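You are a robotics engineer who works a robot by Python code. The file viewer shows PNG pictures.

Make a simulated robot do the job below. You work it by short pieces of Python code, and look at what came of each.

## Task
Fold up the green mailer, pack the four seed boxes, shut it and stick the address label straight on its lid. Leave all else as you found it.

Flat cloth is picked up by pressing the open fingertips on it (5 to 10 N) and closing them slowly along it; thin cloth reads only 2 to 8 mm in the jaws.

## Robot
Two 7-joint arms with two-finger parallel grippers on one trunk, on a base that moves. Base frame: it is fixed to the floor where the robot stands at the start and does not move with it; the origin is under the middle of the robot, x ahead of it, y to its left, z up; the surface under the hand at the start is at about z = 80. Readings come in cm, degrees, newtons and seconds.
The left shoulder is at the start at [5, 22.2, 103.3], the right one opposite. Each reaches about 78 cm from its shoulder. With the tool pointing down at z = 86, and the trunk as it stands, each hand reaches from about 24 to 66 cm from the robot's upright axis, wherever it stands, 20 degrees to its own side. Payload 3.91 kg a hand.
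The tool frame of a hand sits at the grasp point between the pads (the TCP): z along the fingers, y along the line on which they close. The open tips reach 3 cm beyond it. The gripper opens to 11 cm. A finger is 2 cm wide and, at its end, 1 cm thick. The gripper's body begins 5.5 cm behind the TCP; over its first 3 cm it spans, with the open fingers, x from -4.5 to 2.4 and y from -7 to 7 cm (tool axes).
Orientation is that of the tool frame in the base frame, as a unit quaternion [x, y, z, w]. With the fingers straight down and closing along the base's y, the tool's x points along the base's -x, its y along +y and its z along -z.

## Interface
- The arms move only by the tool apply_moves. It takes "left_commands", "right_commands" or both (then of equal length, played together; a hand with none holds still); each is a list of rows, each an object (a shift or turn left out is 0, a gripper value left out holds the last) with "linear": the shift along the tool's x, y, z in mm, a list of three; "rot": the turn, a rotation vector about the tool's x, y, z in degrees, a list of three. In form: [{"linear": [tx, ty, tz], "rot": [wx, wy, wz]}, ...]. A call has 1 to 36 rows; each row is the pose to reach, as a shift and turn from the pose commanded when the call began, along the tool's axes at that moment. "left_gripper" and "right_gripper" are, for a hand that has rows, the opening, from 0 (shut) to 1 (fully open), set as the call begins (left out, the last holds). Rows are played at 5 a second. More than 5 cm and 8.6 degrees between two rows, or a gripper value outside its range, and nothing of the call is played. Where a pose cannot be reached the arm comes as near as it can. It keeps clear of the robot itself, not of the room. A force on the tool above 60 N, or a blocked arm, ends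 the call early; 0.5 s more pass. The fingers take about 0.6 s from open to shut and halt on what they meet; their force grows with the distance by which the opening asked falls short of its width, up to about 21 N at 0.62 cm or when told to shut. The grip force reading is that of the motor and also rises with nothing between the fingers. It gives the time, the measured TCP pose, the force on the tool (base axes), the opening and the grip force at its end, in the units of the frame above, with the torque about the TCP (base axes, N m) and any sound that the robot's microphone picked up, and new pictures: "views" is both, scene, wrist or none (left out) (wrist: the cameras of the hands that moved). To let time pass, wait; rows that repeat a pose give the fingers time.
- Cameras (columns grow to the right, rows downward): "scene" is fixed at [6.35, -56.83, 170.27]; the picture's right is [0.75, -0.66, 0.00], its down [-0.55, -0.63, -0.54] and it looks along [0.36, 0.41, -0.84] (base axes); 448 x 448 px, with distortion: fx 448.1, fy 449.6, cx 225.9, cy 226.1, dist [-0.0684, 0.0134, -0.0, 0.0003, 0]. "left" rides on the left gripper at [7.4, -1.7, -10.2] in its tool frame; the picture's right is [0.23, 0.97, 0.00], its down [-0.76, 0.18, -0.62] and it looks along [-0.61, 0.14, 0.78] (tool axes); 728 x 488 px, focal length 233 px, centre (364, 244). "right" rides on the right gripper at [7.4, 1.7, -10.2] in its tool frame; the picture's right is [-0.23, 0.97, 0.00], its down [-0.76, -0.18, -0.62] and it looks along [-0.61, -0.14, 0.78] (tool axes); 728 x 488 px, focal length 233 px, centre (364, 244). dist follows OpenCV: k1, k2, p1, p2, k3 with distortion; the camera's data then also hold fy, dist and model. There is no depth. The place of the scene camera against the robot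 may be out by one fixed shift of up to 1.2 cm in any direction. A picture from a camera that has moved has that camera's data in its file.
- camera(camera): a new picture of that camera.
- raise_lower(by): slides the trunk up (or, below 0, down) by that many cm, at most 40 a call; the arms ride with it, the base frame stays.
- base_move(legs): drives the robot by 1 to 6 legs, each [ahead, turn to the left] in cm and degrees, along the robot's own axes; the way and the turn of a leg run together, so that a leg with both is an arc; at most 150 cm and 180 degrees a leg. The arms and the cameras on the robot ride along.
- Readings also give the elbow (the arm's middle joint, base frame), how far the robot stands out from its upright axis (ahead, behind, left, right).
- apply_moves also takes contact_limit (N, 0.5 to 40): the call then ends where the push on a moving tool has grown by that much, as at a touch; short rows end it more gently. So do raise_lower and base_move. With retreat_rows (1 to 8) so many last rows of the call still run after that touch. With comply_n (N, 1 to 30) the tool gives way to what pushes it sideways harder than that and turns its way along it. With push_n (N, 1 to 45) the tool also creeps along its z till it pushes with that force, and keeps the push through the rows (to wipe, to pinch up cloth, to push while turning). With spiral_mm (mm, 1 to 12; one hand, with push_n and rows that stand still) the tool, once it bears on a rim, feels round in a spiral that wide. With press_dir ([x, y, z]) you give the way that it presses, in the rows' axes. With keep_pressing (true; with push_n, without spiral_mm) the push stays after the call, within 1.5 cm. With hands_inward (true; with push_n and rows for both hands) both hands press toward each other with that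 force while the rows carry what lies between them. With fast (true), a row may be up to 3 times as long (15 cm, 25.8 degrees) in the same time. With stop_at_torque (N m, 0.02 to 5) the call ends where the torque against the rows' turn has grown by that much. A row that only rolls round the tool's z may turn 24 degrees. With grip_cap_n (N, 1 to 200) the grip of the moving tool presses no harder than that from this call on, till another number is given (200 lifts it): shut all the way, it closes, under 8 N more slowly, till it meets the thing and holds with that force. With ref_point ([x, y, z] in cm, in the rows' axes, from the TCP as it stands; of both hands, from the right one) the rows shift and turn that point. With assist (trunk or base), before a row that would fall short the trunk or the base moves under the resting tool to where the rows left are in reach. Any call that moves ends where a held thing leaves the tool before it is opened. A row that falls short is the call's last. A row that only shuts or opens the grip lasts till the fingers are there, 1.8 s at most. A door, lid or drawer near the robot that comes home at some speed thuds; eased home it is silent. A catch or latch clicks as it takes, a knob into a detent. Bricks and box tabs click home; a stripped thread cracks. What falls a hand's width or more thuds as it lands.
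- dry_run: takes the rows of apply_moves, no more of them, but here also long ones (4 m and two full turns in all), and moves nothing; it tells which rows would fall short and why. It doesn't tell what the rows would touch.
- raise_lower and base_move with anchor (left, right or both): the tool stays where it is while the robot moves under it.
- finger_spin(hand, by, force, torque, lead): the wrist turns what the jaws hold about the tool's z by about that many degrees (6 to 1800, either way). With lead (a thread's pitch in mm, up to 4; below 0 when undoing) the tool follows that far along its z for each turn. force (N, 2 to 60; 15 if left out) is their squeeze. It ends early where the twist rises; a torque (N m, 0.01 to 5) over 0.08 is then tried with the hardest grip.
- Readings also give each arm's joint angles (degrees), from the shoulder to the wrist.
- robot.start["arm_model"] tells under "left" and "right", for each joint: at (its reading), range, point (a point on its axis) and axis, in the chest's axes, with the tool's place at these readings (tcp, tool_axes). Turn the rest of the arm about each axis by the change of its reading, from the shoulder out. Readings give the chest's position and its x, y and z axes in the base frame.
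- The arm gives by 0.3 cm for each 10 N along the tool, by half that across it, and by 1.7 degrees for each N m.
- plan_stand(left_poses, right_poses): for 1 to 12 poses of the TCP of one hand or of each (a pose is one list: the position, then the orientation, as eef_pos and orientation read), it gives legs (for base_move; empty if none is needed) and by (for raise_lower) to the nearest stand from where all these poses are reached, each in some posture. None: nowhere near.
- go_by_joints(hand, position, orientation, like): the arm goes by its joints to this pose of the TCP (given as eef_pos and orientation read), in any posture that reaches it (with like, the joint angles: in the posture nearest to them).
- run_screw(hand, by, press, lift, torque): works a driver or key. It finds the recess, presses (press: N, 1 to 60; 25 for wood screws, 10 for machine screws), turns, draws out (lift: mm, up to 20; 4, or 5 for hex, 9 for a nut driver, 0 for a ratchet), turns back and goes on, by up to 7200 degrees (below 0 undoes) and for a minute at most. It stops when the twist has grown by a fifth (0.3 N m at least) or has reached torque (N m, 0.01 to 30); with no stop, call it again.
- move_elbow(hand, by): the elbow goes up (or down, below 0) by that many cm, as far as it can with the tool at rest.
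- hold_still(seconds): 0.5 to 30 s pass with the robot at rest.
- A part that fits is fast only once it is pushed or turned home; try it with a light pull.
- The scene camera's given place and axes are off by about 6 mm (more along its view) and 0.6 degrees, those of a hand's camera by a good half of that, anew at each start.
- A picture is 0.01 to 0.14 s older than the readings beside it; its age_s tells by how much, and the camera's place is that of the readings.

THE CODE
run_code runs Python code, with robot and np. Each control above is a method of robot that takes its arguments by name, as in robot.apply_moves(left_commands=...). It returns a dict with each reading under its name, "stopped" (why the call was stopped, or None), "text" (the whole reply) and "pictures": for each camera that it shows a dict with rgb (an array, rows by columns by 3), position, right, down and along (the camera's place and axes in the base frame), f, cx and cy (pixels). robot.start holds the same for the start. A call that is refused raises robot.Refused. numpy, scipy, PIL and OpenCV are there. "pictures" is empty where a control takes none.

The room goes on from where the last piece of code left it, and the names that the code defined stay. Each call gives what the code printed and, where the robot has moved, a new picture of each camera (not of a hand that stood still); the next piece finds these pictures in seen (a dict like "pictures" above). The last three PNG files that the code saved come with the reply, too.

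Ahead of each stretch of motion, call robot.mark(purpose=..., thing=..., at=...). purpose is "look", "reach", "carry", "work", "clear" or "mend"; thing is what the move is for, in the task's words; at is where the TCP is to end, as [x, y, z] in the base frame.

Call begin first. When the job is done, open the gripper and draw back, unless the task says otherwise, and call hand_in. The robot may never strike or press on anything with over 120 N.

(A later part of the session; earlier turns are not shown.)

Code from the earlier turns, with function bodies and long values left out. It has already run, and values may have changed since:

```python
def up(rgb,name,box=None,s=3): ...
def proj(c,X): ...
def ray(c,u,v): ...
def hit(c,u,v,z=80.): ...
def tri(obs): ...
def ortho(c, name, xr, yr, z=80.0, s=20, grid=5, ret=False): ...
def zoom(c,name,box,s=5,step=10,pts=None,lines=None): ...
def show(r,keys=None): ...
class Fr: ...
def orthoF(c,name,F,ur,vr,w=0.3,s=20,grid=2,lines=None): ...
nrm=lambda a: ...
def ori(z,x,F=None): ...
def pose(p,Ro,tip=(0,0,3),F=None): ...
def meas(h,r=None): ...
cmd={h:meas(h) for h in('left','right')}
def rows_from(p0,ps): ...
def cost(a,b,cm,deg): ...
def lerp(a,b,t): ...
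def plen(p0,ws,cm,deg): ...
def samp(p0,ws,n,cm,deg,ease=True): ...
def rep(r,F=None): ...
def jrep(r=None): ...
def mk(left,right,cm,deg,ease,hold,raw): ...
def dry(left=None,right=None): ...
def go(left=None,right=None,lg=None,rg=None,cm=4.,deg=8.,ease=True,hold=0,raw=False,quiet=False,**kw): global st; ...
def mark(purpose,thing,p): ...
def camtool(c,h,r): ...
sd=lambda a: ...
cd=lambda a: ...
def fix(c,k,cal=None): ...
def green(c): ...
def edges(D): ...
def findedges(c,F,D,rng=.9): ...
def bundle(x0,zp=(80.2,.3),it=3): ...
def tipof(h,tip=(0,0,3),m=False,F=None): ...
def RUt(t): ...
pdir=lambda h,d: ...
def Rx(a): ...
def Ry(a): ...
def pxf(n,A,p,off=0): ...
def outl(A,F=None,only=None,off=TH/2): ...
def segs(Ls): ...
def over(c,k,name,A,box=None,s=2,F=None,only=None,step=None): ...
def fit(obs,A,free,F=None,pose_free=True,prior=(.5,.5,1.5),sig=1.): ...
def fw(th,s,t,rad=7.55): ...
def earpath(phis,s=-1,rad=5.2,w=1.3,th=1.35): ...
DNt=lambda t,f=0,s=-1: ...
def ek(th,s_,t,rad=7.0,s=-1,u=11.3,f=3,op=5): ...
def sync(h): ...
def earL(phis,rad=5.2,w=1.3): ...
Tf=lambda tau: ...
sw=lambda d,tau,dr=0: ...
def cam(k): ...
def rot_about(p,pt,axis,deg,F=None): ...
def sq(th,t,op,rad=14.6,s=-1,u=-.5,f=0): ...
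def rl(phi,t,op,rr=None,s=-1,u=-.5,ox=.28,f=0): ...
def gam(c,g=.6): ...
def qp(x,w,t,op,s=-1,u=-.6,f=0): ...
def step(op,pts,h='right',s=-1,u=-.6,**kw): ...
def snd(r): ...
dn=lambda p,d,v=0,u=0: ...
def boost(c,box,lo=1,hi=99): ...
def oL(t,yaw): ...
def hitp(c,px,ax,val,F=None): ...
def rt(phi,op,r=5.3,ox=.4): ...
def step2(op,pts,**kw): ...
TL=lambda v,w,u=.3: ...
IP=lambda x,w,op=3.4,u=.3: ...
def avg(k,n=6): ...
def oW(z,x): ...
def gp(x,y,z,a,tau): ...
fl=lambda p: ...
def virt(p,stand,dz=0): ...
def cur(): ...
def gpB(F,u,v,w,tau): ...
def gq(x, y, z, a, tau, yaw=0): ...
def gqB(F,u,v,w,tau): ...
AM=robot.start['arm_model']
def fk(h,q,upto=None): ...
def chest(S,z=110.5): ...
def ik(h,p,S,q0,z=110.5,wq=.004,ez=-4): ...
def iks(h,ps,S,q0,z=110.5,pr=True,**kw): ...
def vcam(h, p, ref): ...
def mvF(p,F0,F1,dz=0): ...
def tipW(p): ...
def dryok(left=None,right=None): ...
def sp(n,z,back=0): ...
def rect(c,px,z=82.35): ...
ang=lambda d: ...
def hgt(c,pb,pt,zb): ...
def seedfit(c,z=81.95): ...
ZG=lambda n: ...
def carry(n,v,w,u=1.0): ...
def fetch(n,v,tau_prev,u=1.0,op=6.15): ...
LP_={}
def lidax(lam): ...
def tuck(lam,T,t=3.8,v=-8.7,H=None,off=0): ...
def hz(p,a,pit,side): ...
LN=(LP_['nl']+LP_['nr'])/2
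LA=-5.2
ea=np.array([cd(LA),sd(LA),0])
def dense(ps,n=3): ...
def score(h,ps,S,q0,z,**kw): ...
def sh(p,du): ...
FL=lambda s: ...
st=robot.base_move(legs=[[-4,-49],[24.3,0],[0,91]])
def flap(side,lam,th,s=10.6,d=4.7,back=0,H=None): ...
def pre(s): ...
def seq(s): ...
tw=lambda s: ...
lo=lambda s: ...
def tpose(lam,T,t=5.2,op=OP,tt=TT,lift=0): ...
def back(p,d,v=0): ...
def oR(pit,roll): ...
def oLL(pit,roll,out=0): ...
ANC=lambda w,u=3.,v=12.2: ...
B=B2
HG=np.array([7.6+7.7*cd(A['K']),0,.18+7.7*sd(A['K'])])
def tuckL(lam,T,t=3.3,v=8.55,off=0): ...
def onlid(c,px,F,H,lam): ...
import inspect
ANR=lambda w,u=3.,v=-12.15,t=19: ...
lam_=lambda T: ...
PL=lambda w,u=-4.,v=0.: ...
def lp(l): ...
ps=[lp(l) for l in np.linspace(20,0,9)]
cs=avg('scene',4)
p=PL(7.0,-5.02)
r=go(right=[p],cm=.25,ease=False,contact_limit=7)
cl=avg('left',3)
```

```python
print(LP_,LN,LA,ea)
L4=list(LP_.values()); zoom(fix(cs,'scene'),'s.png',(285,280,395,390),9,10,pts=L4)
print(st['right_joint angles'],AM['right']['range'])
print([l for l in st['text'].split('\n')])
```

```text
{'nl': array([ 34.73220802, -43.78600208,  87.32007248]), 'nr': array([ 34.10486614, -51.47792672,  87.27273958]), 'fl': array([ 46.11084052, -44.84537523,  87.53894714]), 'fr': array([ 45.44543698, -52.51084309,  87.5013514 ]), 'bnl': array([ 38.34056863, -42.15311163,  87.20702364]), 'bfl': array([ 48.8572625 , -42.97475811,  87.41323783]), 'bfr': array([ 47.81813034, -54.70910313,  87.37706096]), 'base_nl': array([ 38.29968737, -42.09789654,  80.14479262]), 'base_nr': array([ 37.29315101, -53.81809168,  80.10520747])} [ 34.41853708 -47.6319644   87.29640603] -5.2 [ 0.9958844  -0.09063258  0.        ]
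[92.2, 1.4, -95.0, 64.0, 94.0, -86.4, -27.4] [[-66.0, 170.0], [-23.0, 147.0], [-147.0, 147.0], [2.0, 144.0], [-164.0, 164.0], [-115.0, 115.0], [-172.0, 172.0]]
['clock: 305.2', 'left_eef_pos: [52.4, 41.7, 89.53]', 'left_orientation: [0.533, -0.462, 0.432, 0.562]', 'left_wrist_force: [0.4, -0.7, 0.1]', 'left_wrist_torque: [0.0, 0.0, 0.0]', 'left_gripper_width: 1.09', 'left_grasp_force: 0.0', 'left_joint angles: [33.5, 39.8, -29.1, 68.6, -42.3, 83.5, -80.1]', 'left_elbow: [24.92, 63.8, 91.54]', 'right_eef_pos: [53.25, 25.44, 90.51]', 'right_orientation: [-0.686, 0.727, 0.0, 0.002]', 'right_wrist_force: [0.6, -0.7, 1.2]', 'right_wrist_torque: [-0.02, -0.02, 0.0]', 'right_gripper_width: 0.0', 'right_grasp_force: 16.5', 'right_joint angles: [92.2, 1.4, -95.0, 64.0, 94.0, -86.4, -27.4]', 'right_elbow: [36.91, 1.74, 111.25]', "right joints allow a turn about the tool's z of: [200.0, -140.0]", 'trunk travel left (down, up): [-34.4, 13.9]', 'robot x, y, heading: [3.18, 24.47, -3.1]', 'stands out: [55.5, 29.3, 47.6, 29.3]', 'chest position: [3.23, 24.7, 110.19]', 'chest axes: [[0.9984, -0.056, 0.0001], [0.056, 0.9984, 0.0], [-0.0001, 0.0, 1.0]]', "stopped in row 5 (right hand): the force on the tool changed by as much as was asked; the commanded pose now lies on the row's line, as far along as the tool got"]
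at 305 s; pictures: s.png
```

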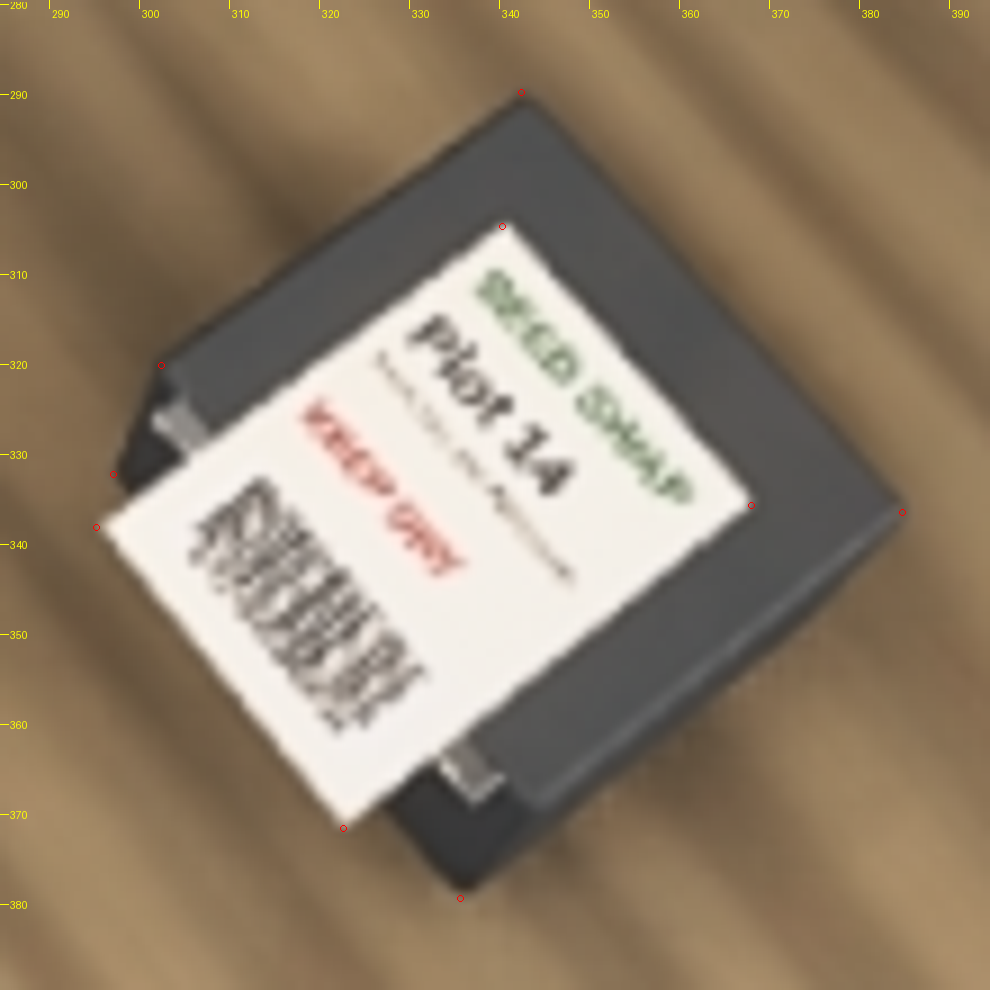

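```python
S=cur(); q0=st['right_joint angles']; zc=110.2
o_,C_=chest(S,zc); print('shoulder',(fk('right',np.array(q0))[2][1]@C_.T+o_).round(1))
pk=LN+1.5*ea
def pathA(side):
    return [cmd['right'],PL(11,-5,-.5),hz([52,12,95],-4,70,-1),hz([50,-8,96],-8,45,-1),hz([42,-30,94],-10,20,-1),hz([31,-43,90],LA,4,-1),hz(pk-5*ea,LA,0,-1),hz(pk,LA,0,-1)]
q=iks('right',dense(pathA(-1),2),S,q0,zc)
print('back')
pb=[hz(pk,LA,0,-1),hz(pk-2*ea+[0,0,4],LA,0,-1),hz([42,-33,94],0,4,-1),hz([51,-15,96],0,8,-1),hz([54,5,96],0,8,-1),hz(B.w([-3.5,-2,13]),B.a,8,-1),hz(B.w([-3.5,-2,9.3]),B.a,8,-1)]
q2=iks('right',dense(pb,2),S,q,zc)
```

```text
shoulder [  7.    2.  110.2]
  q [ 90   1 -92  64  91 -88 -27] err 0.0 0.0 elbow [ 37.   2. 110.] wrist [ 53.  25. 109.] d 51.8
  q [ 90   2 -89  64  90 -91 -27] err 0.0 0.0 elbow [ 37.   1. 110.] wrist [ 53.  25. 111.] d 51.8
  q [ 90   2 -85  64  88 -95 -28] err 0.0 0.0 elbow [ 37.   1. 111.] wrist [ 53.  25. 113.] d 51.8
  q [ 90  17 -81  87  80 -95 -21] err 0.0 0.0 elbow [ 36.  -7. 110.] wrist [ 49.  19. 115.] d 45.3
  q [ 88  31 -77 104  72 -96 -20] err 0.0 0.0 elbow [ 33. -13. 110.] wrist [ 44.  13. 116.] d 39.4
  q [ 84  52 -75 120  61 -89 -22] err 0.0 0.0 elbow [ 25. -21. 109.] wrist [ 39.   3. 114.] d 32.6
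  q [ 78  75 -74 129  51 -73 -27] err 0.0 0.0 elbow [ 15. -27. 109.] wrist [ 35.  -6. 112.] d 28.8
  q [ 77 102 -86 131  37 -41 -27] err 0.0 0.0 elbow [  2. -27. 111.] wrist [ 28. -16. 107.] d 27.8
  q [  93  117 -110  119   22  -12  -29] err 0.0 0.0 elbow [ -6. -25. 109.] wrist [ 22. -26. 102.] d 33.1
  q [ 100  125 -120  104   20   14  -34] err 0.0 0.0 elbow [ -9. -23. 107.] wrist [ 15. -34.  97.] d 39.1
  q [ 107  125 -129   82   20   41  -36] err 0.0 0.0 elbow [ -9. -23. 104.] wrist [  9. -41.  92.] d 46.9
  q [ 113  121 -137   72   23   47  -38] err 0.0 0.0 elbow [ -7. -24. 103.] wrist [  9. -43.  89.] d 49.8
  q [ 125  119 -145   60   19   54  -36] err 0.0 0.0 elbow [ -5. -24. 101.] wrist [  9. -45.  87.] d 52.6
  q [ 136  121 -145   59    6   51  -29] err 0.0 0.0 elbow [ -3. -23.  99.] wrist [ 12. -46.  87.] d 53.0
  q [ 147  123 -145   57   -7   49  -22] err 0.0 0.0 elbow [ -1. -23.  96.] wrist [ 14. -46.  87.] d 53.4
back
  q [ 147  123 -145   57   -7   49  -22] err 0.0 0.0 elbow [ -1. -23.  96.] wrist [ 14. -46.  87.] d 53.5
  q [ 139  122 -140   61   -3   47  -23] err 0.0 0.0 elbow [ -3. -23.  98.] wrist [ 13. -46.  89.] d 52.4
  q [ 131  122 -135   65    1   46  -22] err 0.0 0.0 elbow [ -4. -23. 100.] wrist [ 12. -46.  91.] d 51.5
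  q [ 123  124 -131   86    2   31  -24] err 0.0 0.0 elbow [ -7. -23. 101.] wrist [ 16. -39.  93.] d 45.5
  q [ 120  122 -131  102    4   18  -25] err 0.0 0.0 elbow [ -6. -23. 102.] wrist [ 20. -33.  96.] d 40.2
  q [ 129  120 -140  117    2   -4  -25] err 0.0 0.0 elbow [ -4. -24. 100.] wrist [ 25. -24.  97.] d 34.0
  q [ 122   95 -145  126  -28  -32   19] err 0.0 0.0 elbow [  5. -28. 108.] wrist [ 29. -15.  99.] d 30.1
  q [ 108   71 -137  133  -23  -60   25] err 0.0 0.0 elbow [ 16. -26. 112.] wrist [31. -5. 99.] d 27.1
  q [  97   49 -124  131  -13  -79   23] err 0.0 0.0 elbow [ 27. -20. 112.] wrist [32.  5. 99.] d 27.8
  q [  88   28 -115  123   -7  -94   22] err 0.0 0.0 elbow [ 33. -12. 108.] wrist [33. 15. 98.] d 31.3
  q [  83    9 -111  109   -3 -101   21] err 0.0 0.0 elbow [ 36.  -2. 106.] wrist [33. 25. 96.] d 37.3
  q [  82    8 -114  107   -4 -100   23] err 0.0 0.0 elbow [ 36.  -2. 105.] wrist [33. 25. 94.] d 38.0
  q [  81    7 -117  105   -4 -100   26] err 0.0 0.0 elbow [ 36.  -1. 104.] wrist [33. 25. 92.] d 38.8
at 305 s; pictures: none, as the robot has not moved
```

```python
pa=[PL(11,-5,-.5),hz([52,10,94],-4,80,-1),hz([50,-12,95],-8,62,-1),hz([43,-32,95],-10,40,-1),hz([33,-44,92],LA,15,-1),hz(pk-5.5*ea+[0,0,.5],LA,2,-1),hz(pk,LA,0,-1)]
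q=iks('right',dense([cmd['right']]+pa,2),S,q0,zc)
dry(right=dense([cmd['right']]+pa,2)[1:])
dry(right=dense([cmd['right']]+pa,2)[1:]+dense(pb,2)[1:])
```

```text
q [ 90   1 -92  64  91 -88 -27] err 0.0 0.0 elbow [ 37.   2. 110.] wrist [ 53.  25. 109.] d 51.8
  q [ 90   2 -89  64  90 -91 -27] err 0.0 0.0 elbow [ 37.   1. 110.] wrist [ 53.  25. 111.] d 51.8
  q [ 90   2 -85  64  88 -95 -28] err 0.0 0.0 elbow [ 37.   1. 111.] wrist [ 53.  25. 113.] d 51.8
  q [ 89  17 -81  83  83 -97 -25] err 0.0 0.0 elbow [ 36.  -7. 110.] wrist [ 51.  18. 114.] d 46.7
  q [ 88  31 -77  95  80 -98 -27] err 0.0 0.0 elbow [ 33. -13. 110.] wrist [ 48.  10. 116.] d 42.4
  q [ 84  52 -73 109  74 -93 -33] err 0.0 0.0 elbow [ 25. -21. 109.] wrist [ 44.  -0. 115.] d 37.3
  q [ 80  72 -70 114  72 -81 -44] err 0.0 0.0 elbow [ 16. -26. 109.] wrist [ 40. -11. 114.] d 35.4
  q [ 78  94 -75 117  71 -59 -56] err 0.0 0.0 elbow [  5. -28. 111.] wrist [ 33. -20. 112.] d 33.9
  q [ 82 109 -87 111  80 -36 -76] err 0.0 0.0 elbow [ -2. -26. 111.] wrist [ 26. -29. 109.] d 36.7
  q [ 107  121 -110  102  105  -28 -118] err 0.0 0.0 elbow [ -8. -24. 105.] wrist [ 19. -35. 104.] d 39.8
  q [ 132  132 -118   84  127  -43 -158] err 0.0 0.0 elbow [ -7. -21.  97.] wrist [ 12. -42.  98.] d 46.1
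  q [ 144  136 -120   75  129  -50 -170] err 0.0 0.0 elbow [ -5. -19.  93.] wrist [ 10. -44.  93.] d 48.8
  q [ 168  144 -108   66  106  -69 -170] err 0.3 2.1 elbow [  2. -17.  88.] wrist [  9. -45.  89.] d 51.3
  q [ 168  142 -114   65  109  -64 -170] err 0.5 3.5 elbow [  2. -17.  88.] wrist [ 11. -45.  89.] d 51.5
  q [ 168  140 -120   65  113  -57 -170] err 0.8 5.1 elbow [  2. -18.  89.] wrist [ 14. -45.  89.] d 51.6
DRY right hand would fall short: row 13, 14 (row 13: joint 1, 7 at its end (1 is at the shoulder); short by 2.8 cm and 1.0 degrees; another posture of the arm reaches the last pose; with assist the robot looks for a place from which the rows are in reach)
DRY right hand would fall short: row 13, 14, 15, 20, 21, 22, 23, 24, 25, 26 (row 13: joint 1, 7 at its end (1 is at the shoulder); short by 2.8 cm and 1.0 degrees; another posture of the arm reaches the last pose; with assist the robot looks for a place from which the rows are in reach)
at 305 s; pictures: scene
```

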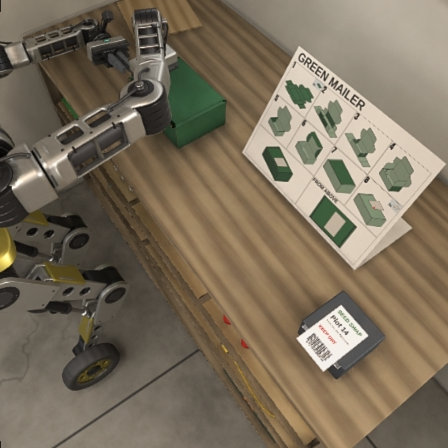

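```python
paA=pathA(-1)
dry(right=dense(paA,2)[1:])
dry(right=dense(paA,2)[1:]+dense(pb,2)[1:])
paB=[cmd['right'],PL(11,-5,-.5),hz([53,12,96],-4,55,-1),hz([52,-8,97],-4,22,-1),hz([43,-30,94],-3,6,-1),hz([31,-43,90],LA,2,-1),hz(pk-5*ea,LA,0,-1),hz(pk,LA,0,-1)]
q=iks('right',dense(paB,2),S,q0,zc)
dry(right=dense(paB,2)[1:])
dry(right=dense(paB,2)[1:]+dense(pb,2)[1:])
```

```text
DRY every row is in reach
DRY every row is in reach
  q [ 90   1 -92  64  91 -88 -27] err 0.0 0.0 elbow [ 37.   2. 110.] wrist [ 53.  25. 109.] d 51.8
  q [ 90   2 -89  64  90 -91 -27] err 0.0 0.0 elbow [ 37.   1. 110.] wrist [ 53.  25. 111.] d 51.8
  q [ 90   2 -85  64  88 -95 -28] err 0.0 0.0 elbow [ 37.   1. 111.] wrist [ 53.  25. 113.] d 51.8
  q [ 90  19 -82  93  73 -93 -17] err 0.0 0.0 elbow [ 35.  -7. 110.] wrist [ 47.  19. 114.] d 43.3
  q [ 87  34 -80 114  57 -92 -13] err 0.0 0.0 elbow [ 32. -14. 109.] wrist [ 40.  13. 114.] d 35.4
  q [ 81  57 -80 130  38 -80 -15] err 0.0 0.0 elbow [ 23. -23. 108.] wrist [ 35.   3. 110.] d 28.5
  q [ 73  81 -84 134  14 -55  -9] err 0.0 0.0 elbow [ 12. -27. 108.] wrist [ 32.  -7. 105.] d 26.6
  q [  79  103 -102  128  -19  -27   15] err 0.0 0.0 elbow [  1. -27. 111.] wrist [ 26. -18. 101.] d 29.1
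  q [  65  110 -102  111  -92  -30   87] err 0.0 0.1 elbow [ -2. -26. 113.] wrist [ 21. -29.  96.] d 36.7
  q [  62  112 -109   98 -108  -44  107] err 0.0 0.0 elbow [ -3. -26. 114.] wrist [ 15. -35.  94.] d 41.3
  q [  63  109 -120   81 -113  -61  118] err 0.0 0.0 elbow [ -2. -26. 113.] wrist [  9. -41.  91.] d 47.2
  q [  64  103 -127   71 -110  -67  121] err 0.0 0.0 elbow [  0. -27. 111.] wrist [  9. -43.  89.] d 49.9
  q [  62   95 -134   60 -101  -75  124] err 0.0 0.0 elbow [  4. -28. 109.] wrist [  9. -45.  87.] d 52.6
  q [  64   93 -133   59 -102  -72  124] err 0.0 0.0 elbow [  5. -28. 109.] wrist [ 12. -46.  87.] d 53.0
  q [  65   90 -132   57 -101  -70  125] err 0.0 0.0 elbow [  6. -28. 108.] wrist [ 14. -46.  87.] d 53.5
DRY every row is in reach
DRY every row is in reach
at 305 s; pictures: scene
```

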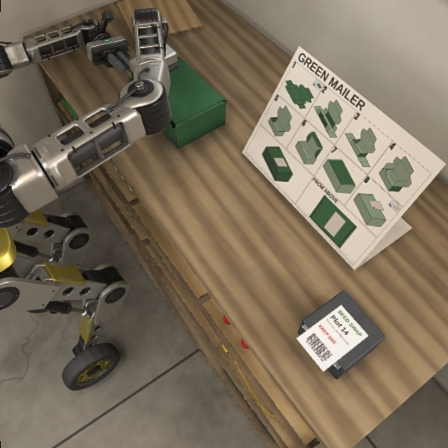

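```python
look=hz(pk-6*ea+[0,0,3.5],LA,2,-1)
ps=[PL(11,-5,-.5),hz([53,12,96],-4,55,-1),hz([52,-8,97],-4,22,-1),hz([43,-30,94.5],-3,6,-1),hz([32,-43,92],LA,3,-1),look]
if dryok(right=dense([cmd['right']]+ps,2)[1:]+[hz(pk-3*ea,LA,0,-1),hz(pk,LA,0,-1)]):
    mark('reach','address label',hz(pk,LA,0,-1))
    r=go(right=ps,rg=3,cm=4.,deg=7); print(snd(r), st['right_joint angles'])
cr=avg('right',4); zoom(fix(cr,'right'),'r.png',(200,0,600,300),3,20,pts=L4)
cl=avg('left',3); zoom(cl,'l.png',(80,60,480,300),2.5,20)
cs=avg('scene',4); zoom(cs,'s.png',(100,30,250,160),6,10)
```

```text
L tip [-6.96 13.19  9.53] F [-0.2  0.1  0.9] T [0.   0.   0.01] w 1.09 g 0.1 err [-0.2   0.14 -0.1 ] 0.3
R tip [-24.05 -73.64  10.98] F [-0.1  0.1  0.2] T [ 0.01 -0.01 -0.01] w 3.0 g 0.1 err [-0.07  0.29  0.19] 0.3
  >> right joints allow a turn about the tool's z of: [220.0, -180.0]
[] [136.4, 131.8, -123.2, 68.4, -26.4, 51.2, -6.1]
at 310 s; pictures: scene, right, r.png, l.png, s.png
```

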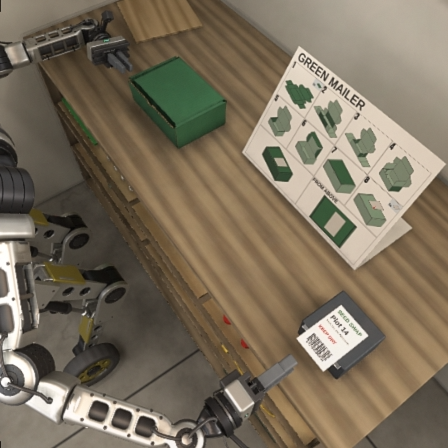

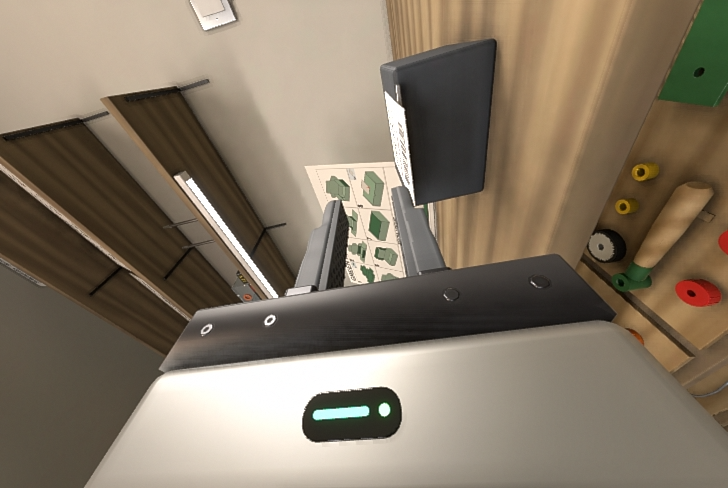

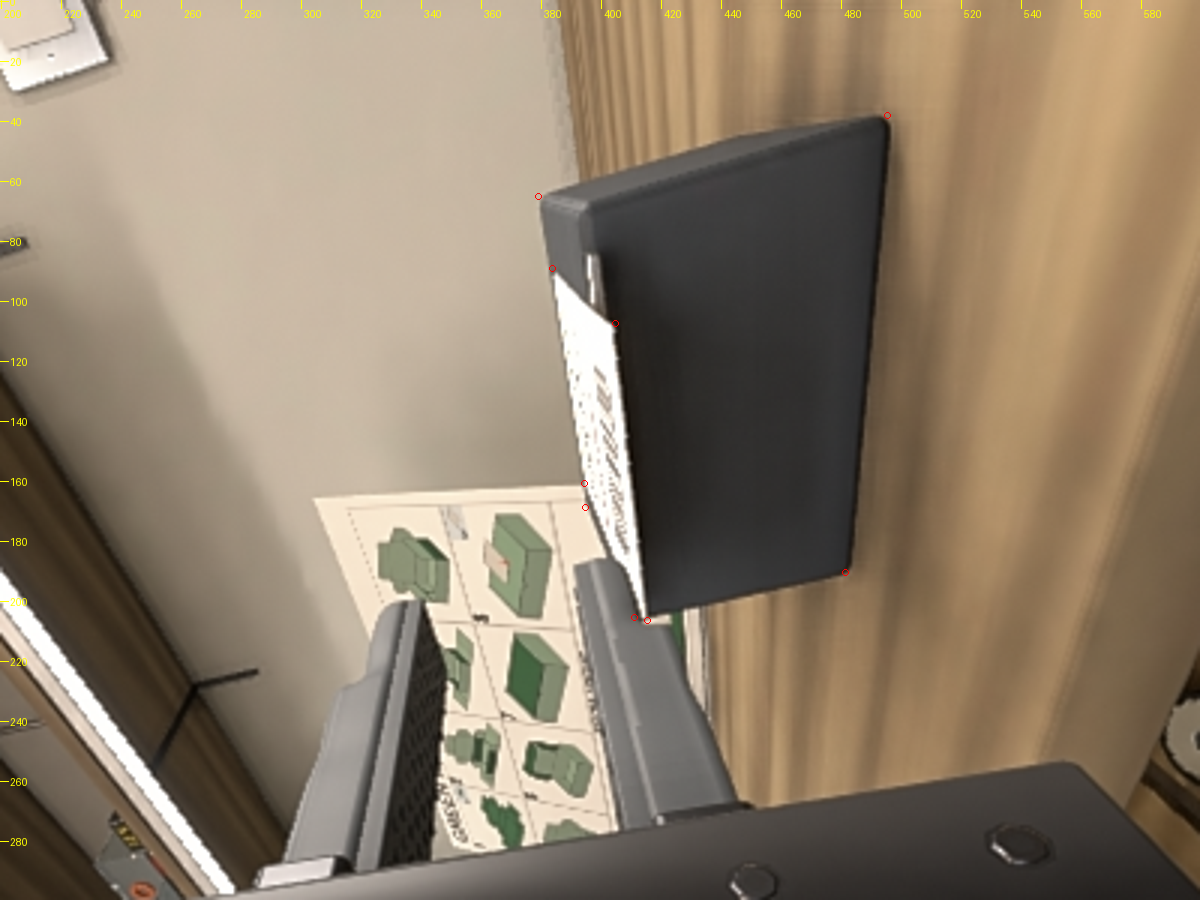

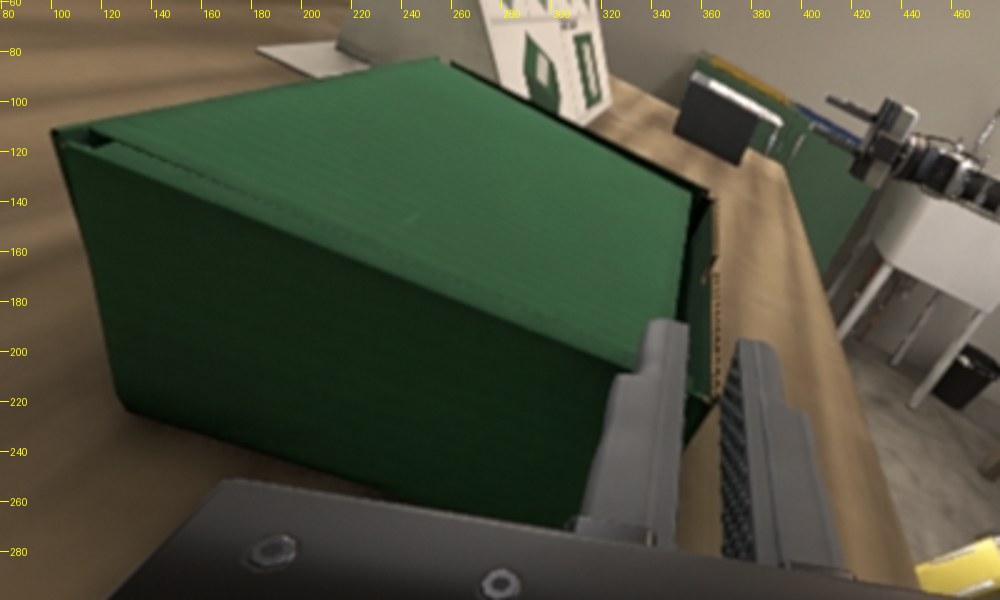

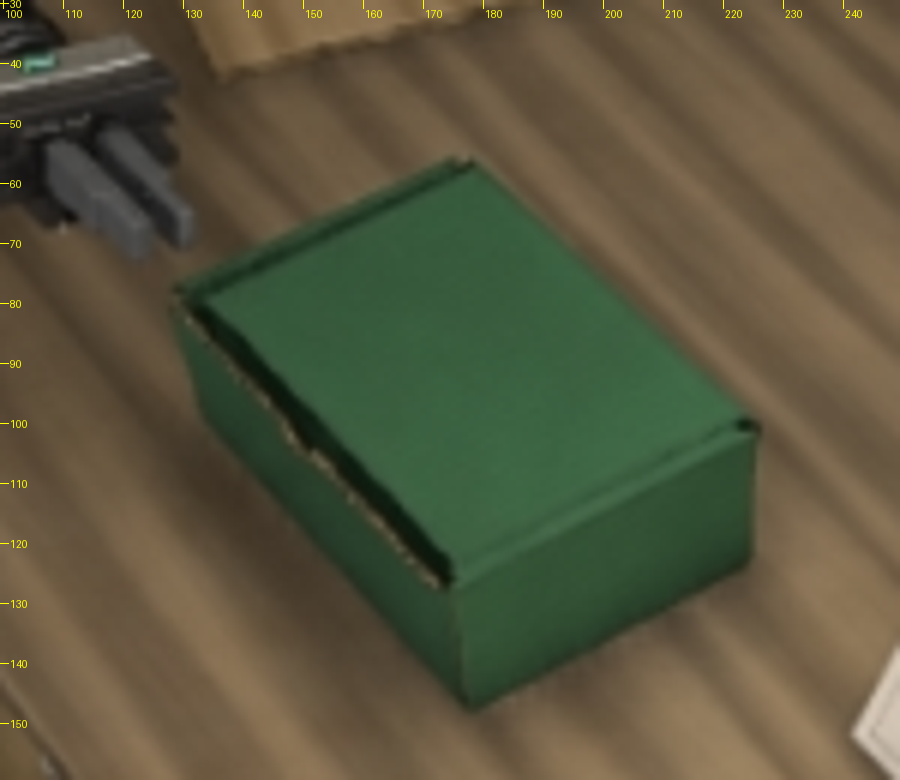

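```python
pk=LN+1.7*ea+[0,0,.05]
ps=[hz(pk-3.4*ea+[0,0,.6],LA,0,-1),hz(pk-2*ea,LA,0,-1),hz(pk,LA,0,-1)]
if dryok(right=ps):
    mark('reach','address label',ps[-1])
    r=go(right=ps,cm=1.5,contact_limit=5)
    print(tipW(meas('right')),pk)
cr=avg('right',4); zoom(fix(cr,'right'),'r.png',(250,30,550,300),4,20,pts=L4)
```

```text
L tip [-6.96 13.18  9.53] F [-0.5  0.4  0.6] T [ 0.01  0.04 -0.01] w 1.09 g 0.1 err [-0.2   0.13 -0.1 ] 0.3
R tip [-17.55 -74.14   7.65] F [ 0.2  0.2 -0.6] T [ 0.02  0.   -0.04] w 3.0 g 0.0 err [ 0.23 -0.02  0.31] 0.4
  >> right joints allow a turn about the tool's z of: [190.0, -170.0]
[ 36.33913383 -47.80467295  87.64514708] [ 36.11154056 -47.78603979  87.34640603]
at 314 s; pictures: scene, right, r.png
```

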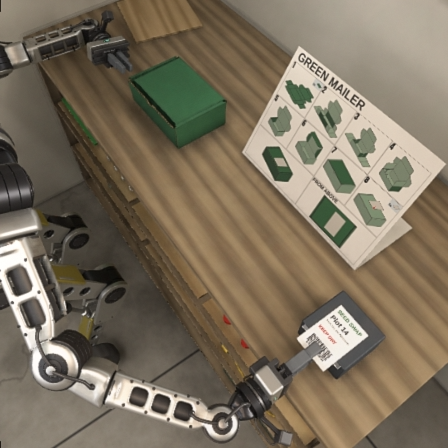

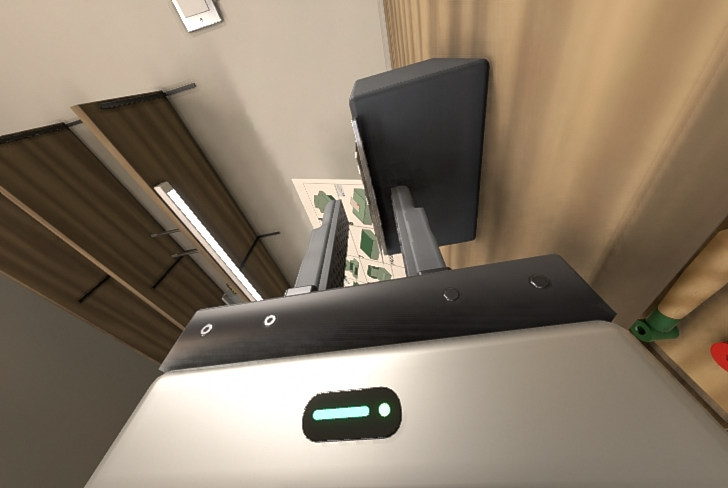

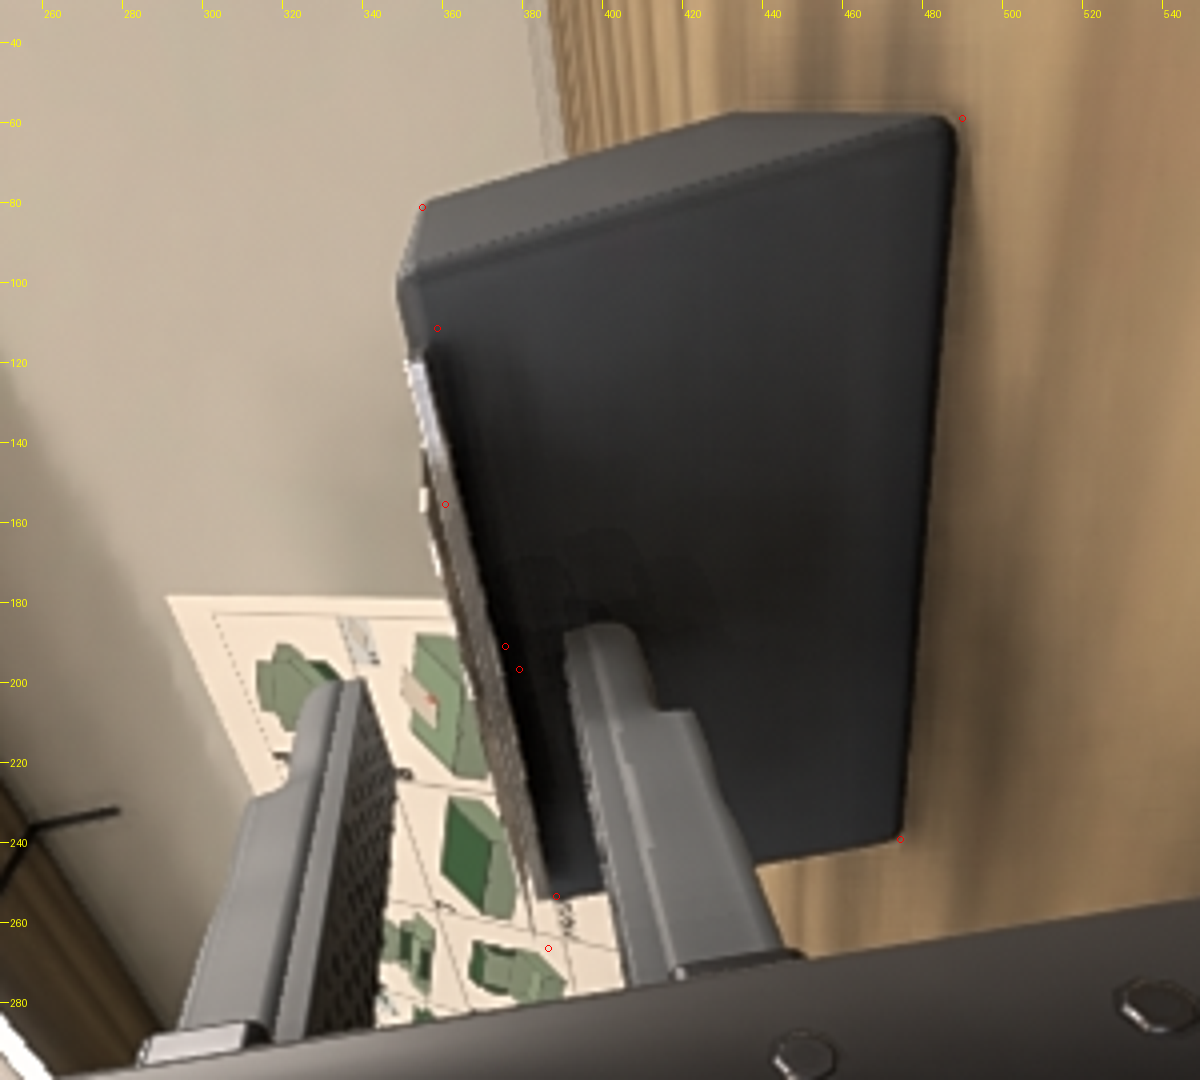

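```python
r=go(rg=0,hold=1); print(snd(r), tipW(meas('right')))
cr=avg('right',4); zoom(fix(cr,'right'),'r.png',(250,30,550,300),4,20)
cs=avg('scene',8); zoom(fix(cs,'scene'),'s.png',(275,280,395,390),8,10,pts=L4+[tipW(meas('right'))])
```

```text
L tip [-6.96 13.18  9.53] F [ 0.  -0.1  0.4] T [ 0.01 -0.02  0.04] w 1.09 g 0.1 err [-0.2   0.13 -0.1 ] 0.3
R tip [-17.55 -74.14   7.64] F [ 0.1 -0.5 -0.2] T [ 0.01 -0.02  0.04] w 0.02 g 21.1 err [ 0.23 -0.02  0.31] 0.4
  >> left_mean force: [0.25, 0.09, 0.17] | right_mean force: [-0.05, 0.03, 0.24] | right joints allow a turn about the tool's z of: [190.0, -170.0]
[] [ 36.3391121  -47.80491207  87.64487708]
at 315 s; pictures: scene, right, r.png, s.png
```

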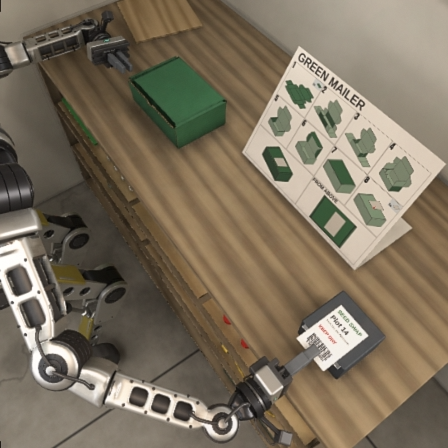

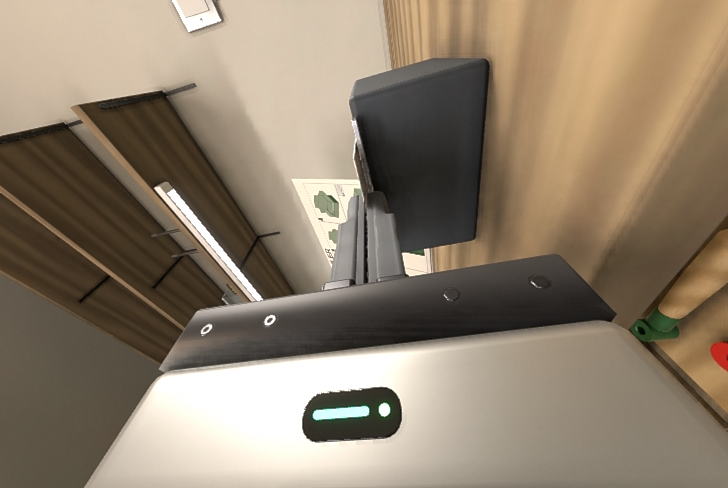

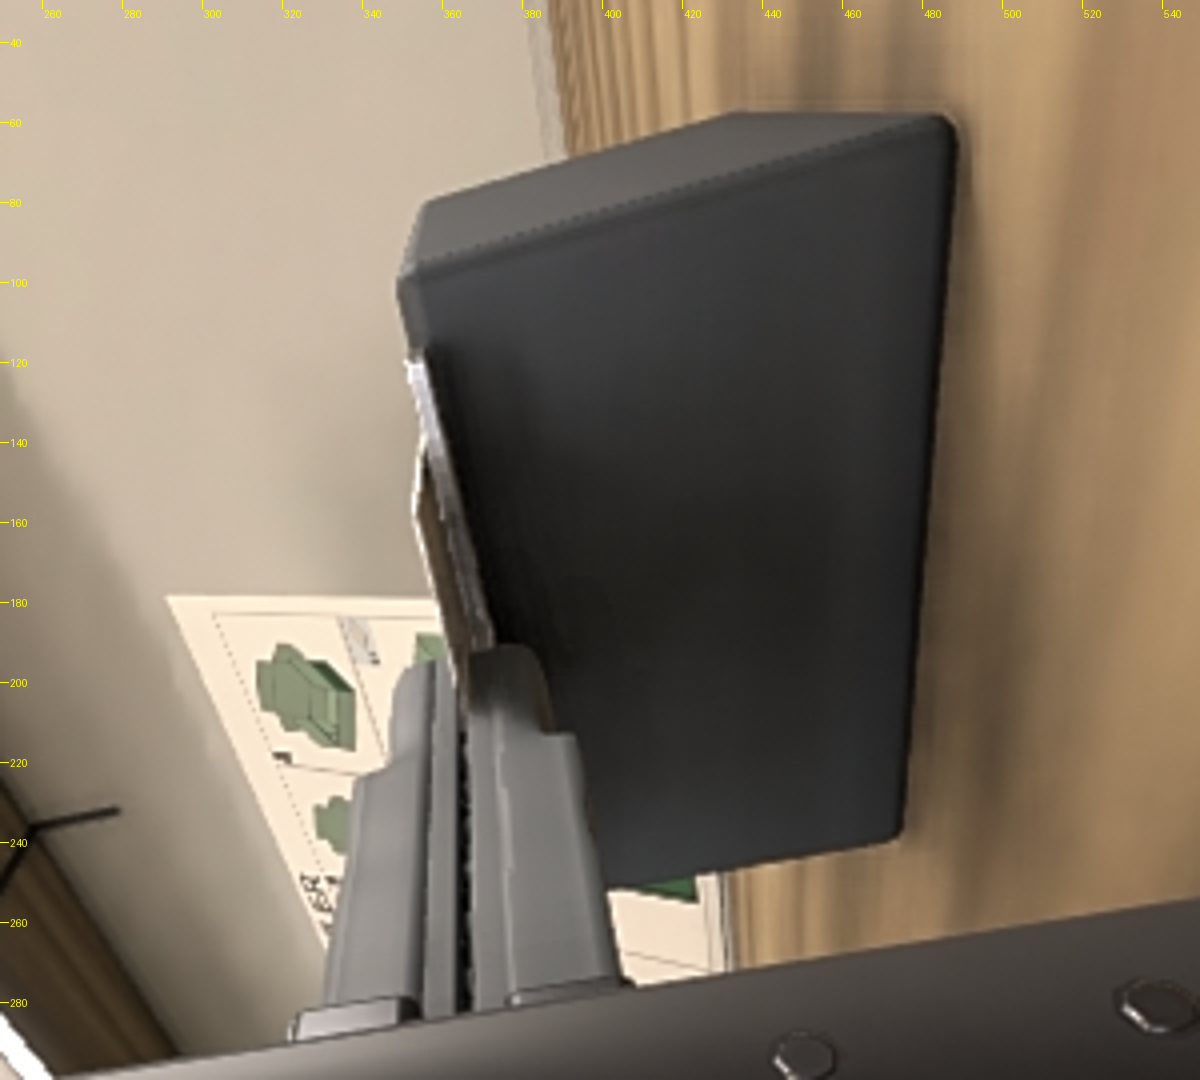

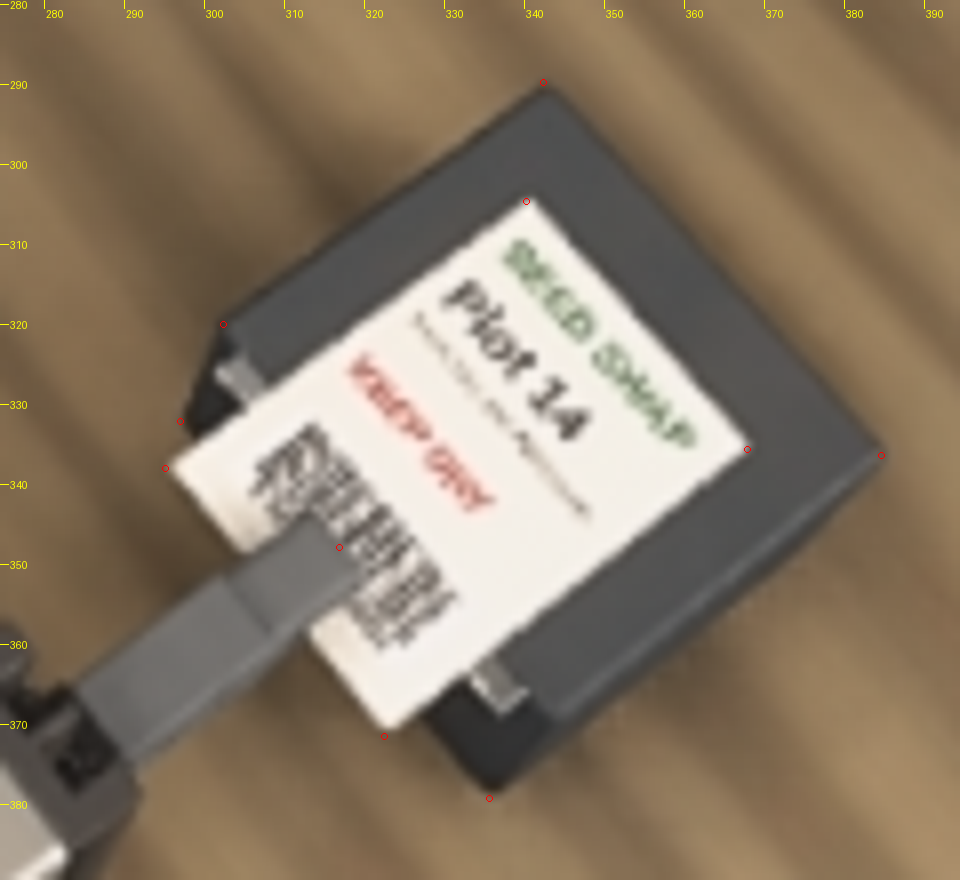

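```python
PKm=meas('right'); PKc=cmd['right']
LT={k:PKm[1].inv().apply(np.array([*LP_[k][:2],87.6])-PKm[0]) for k in('nl','nr','fr','fl')}; print({k:v.round(2) for k,v in LT.items()})
p=(PKc[0]+np.array([0,0,1.6])-0.3*ea,PKc[1])
mark('carry','address label',p)
r=go(right=[p],cm=.4,ease=False,contact_limit=6); print(snd(r), tipW(meas('right')))
cr=avg('right',4); zoom(fix(cr,'right'),'r.png',(250,30,550,300),4,20)
cs=avg('scene',8); zoom(fix(cs,'scene'),'s.png',(275,280,395,390),8,10,pts=L4+[tipW(meas('right'))])
```

```text
{'nl': array([-3.87,  0.06,  1.06]), 'nr': array([3.85, 0.05, 1.09]), 'fr': array([ 3.920e+00, -1.000e-02,  1.247e+01]), 'fl': array([-3.78,  0.  , 12.49])}
L tip [-6.96 13.19  9.53] F [ 1.   0.1 -0.1] T [-0.01 -0.    0.01] w 1.09 g 0.0 err [-0.2   0.14 -0.1 ] 0.3
R tip [-17.92 -74.26   9.14] F [ 1.   0.4 -0.2] T [-0.    0.02  0.02] w 0.02 g 21.5 err [ 0.16 -0.15  0.2 ] 0.4
  >> right joints allow a turn about the tool's z of: [200.0, -170.0]
[] [ 35.96913383 -47.90467295  89.13514708]
at 316 s; pictures: scene, right, r.png, s.png
```

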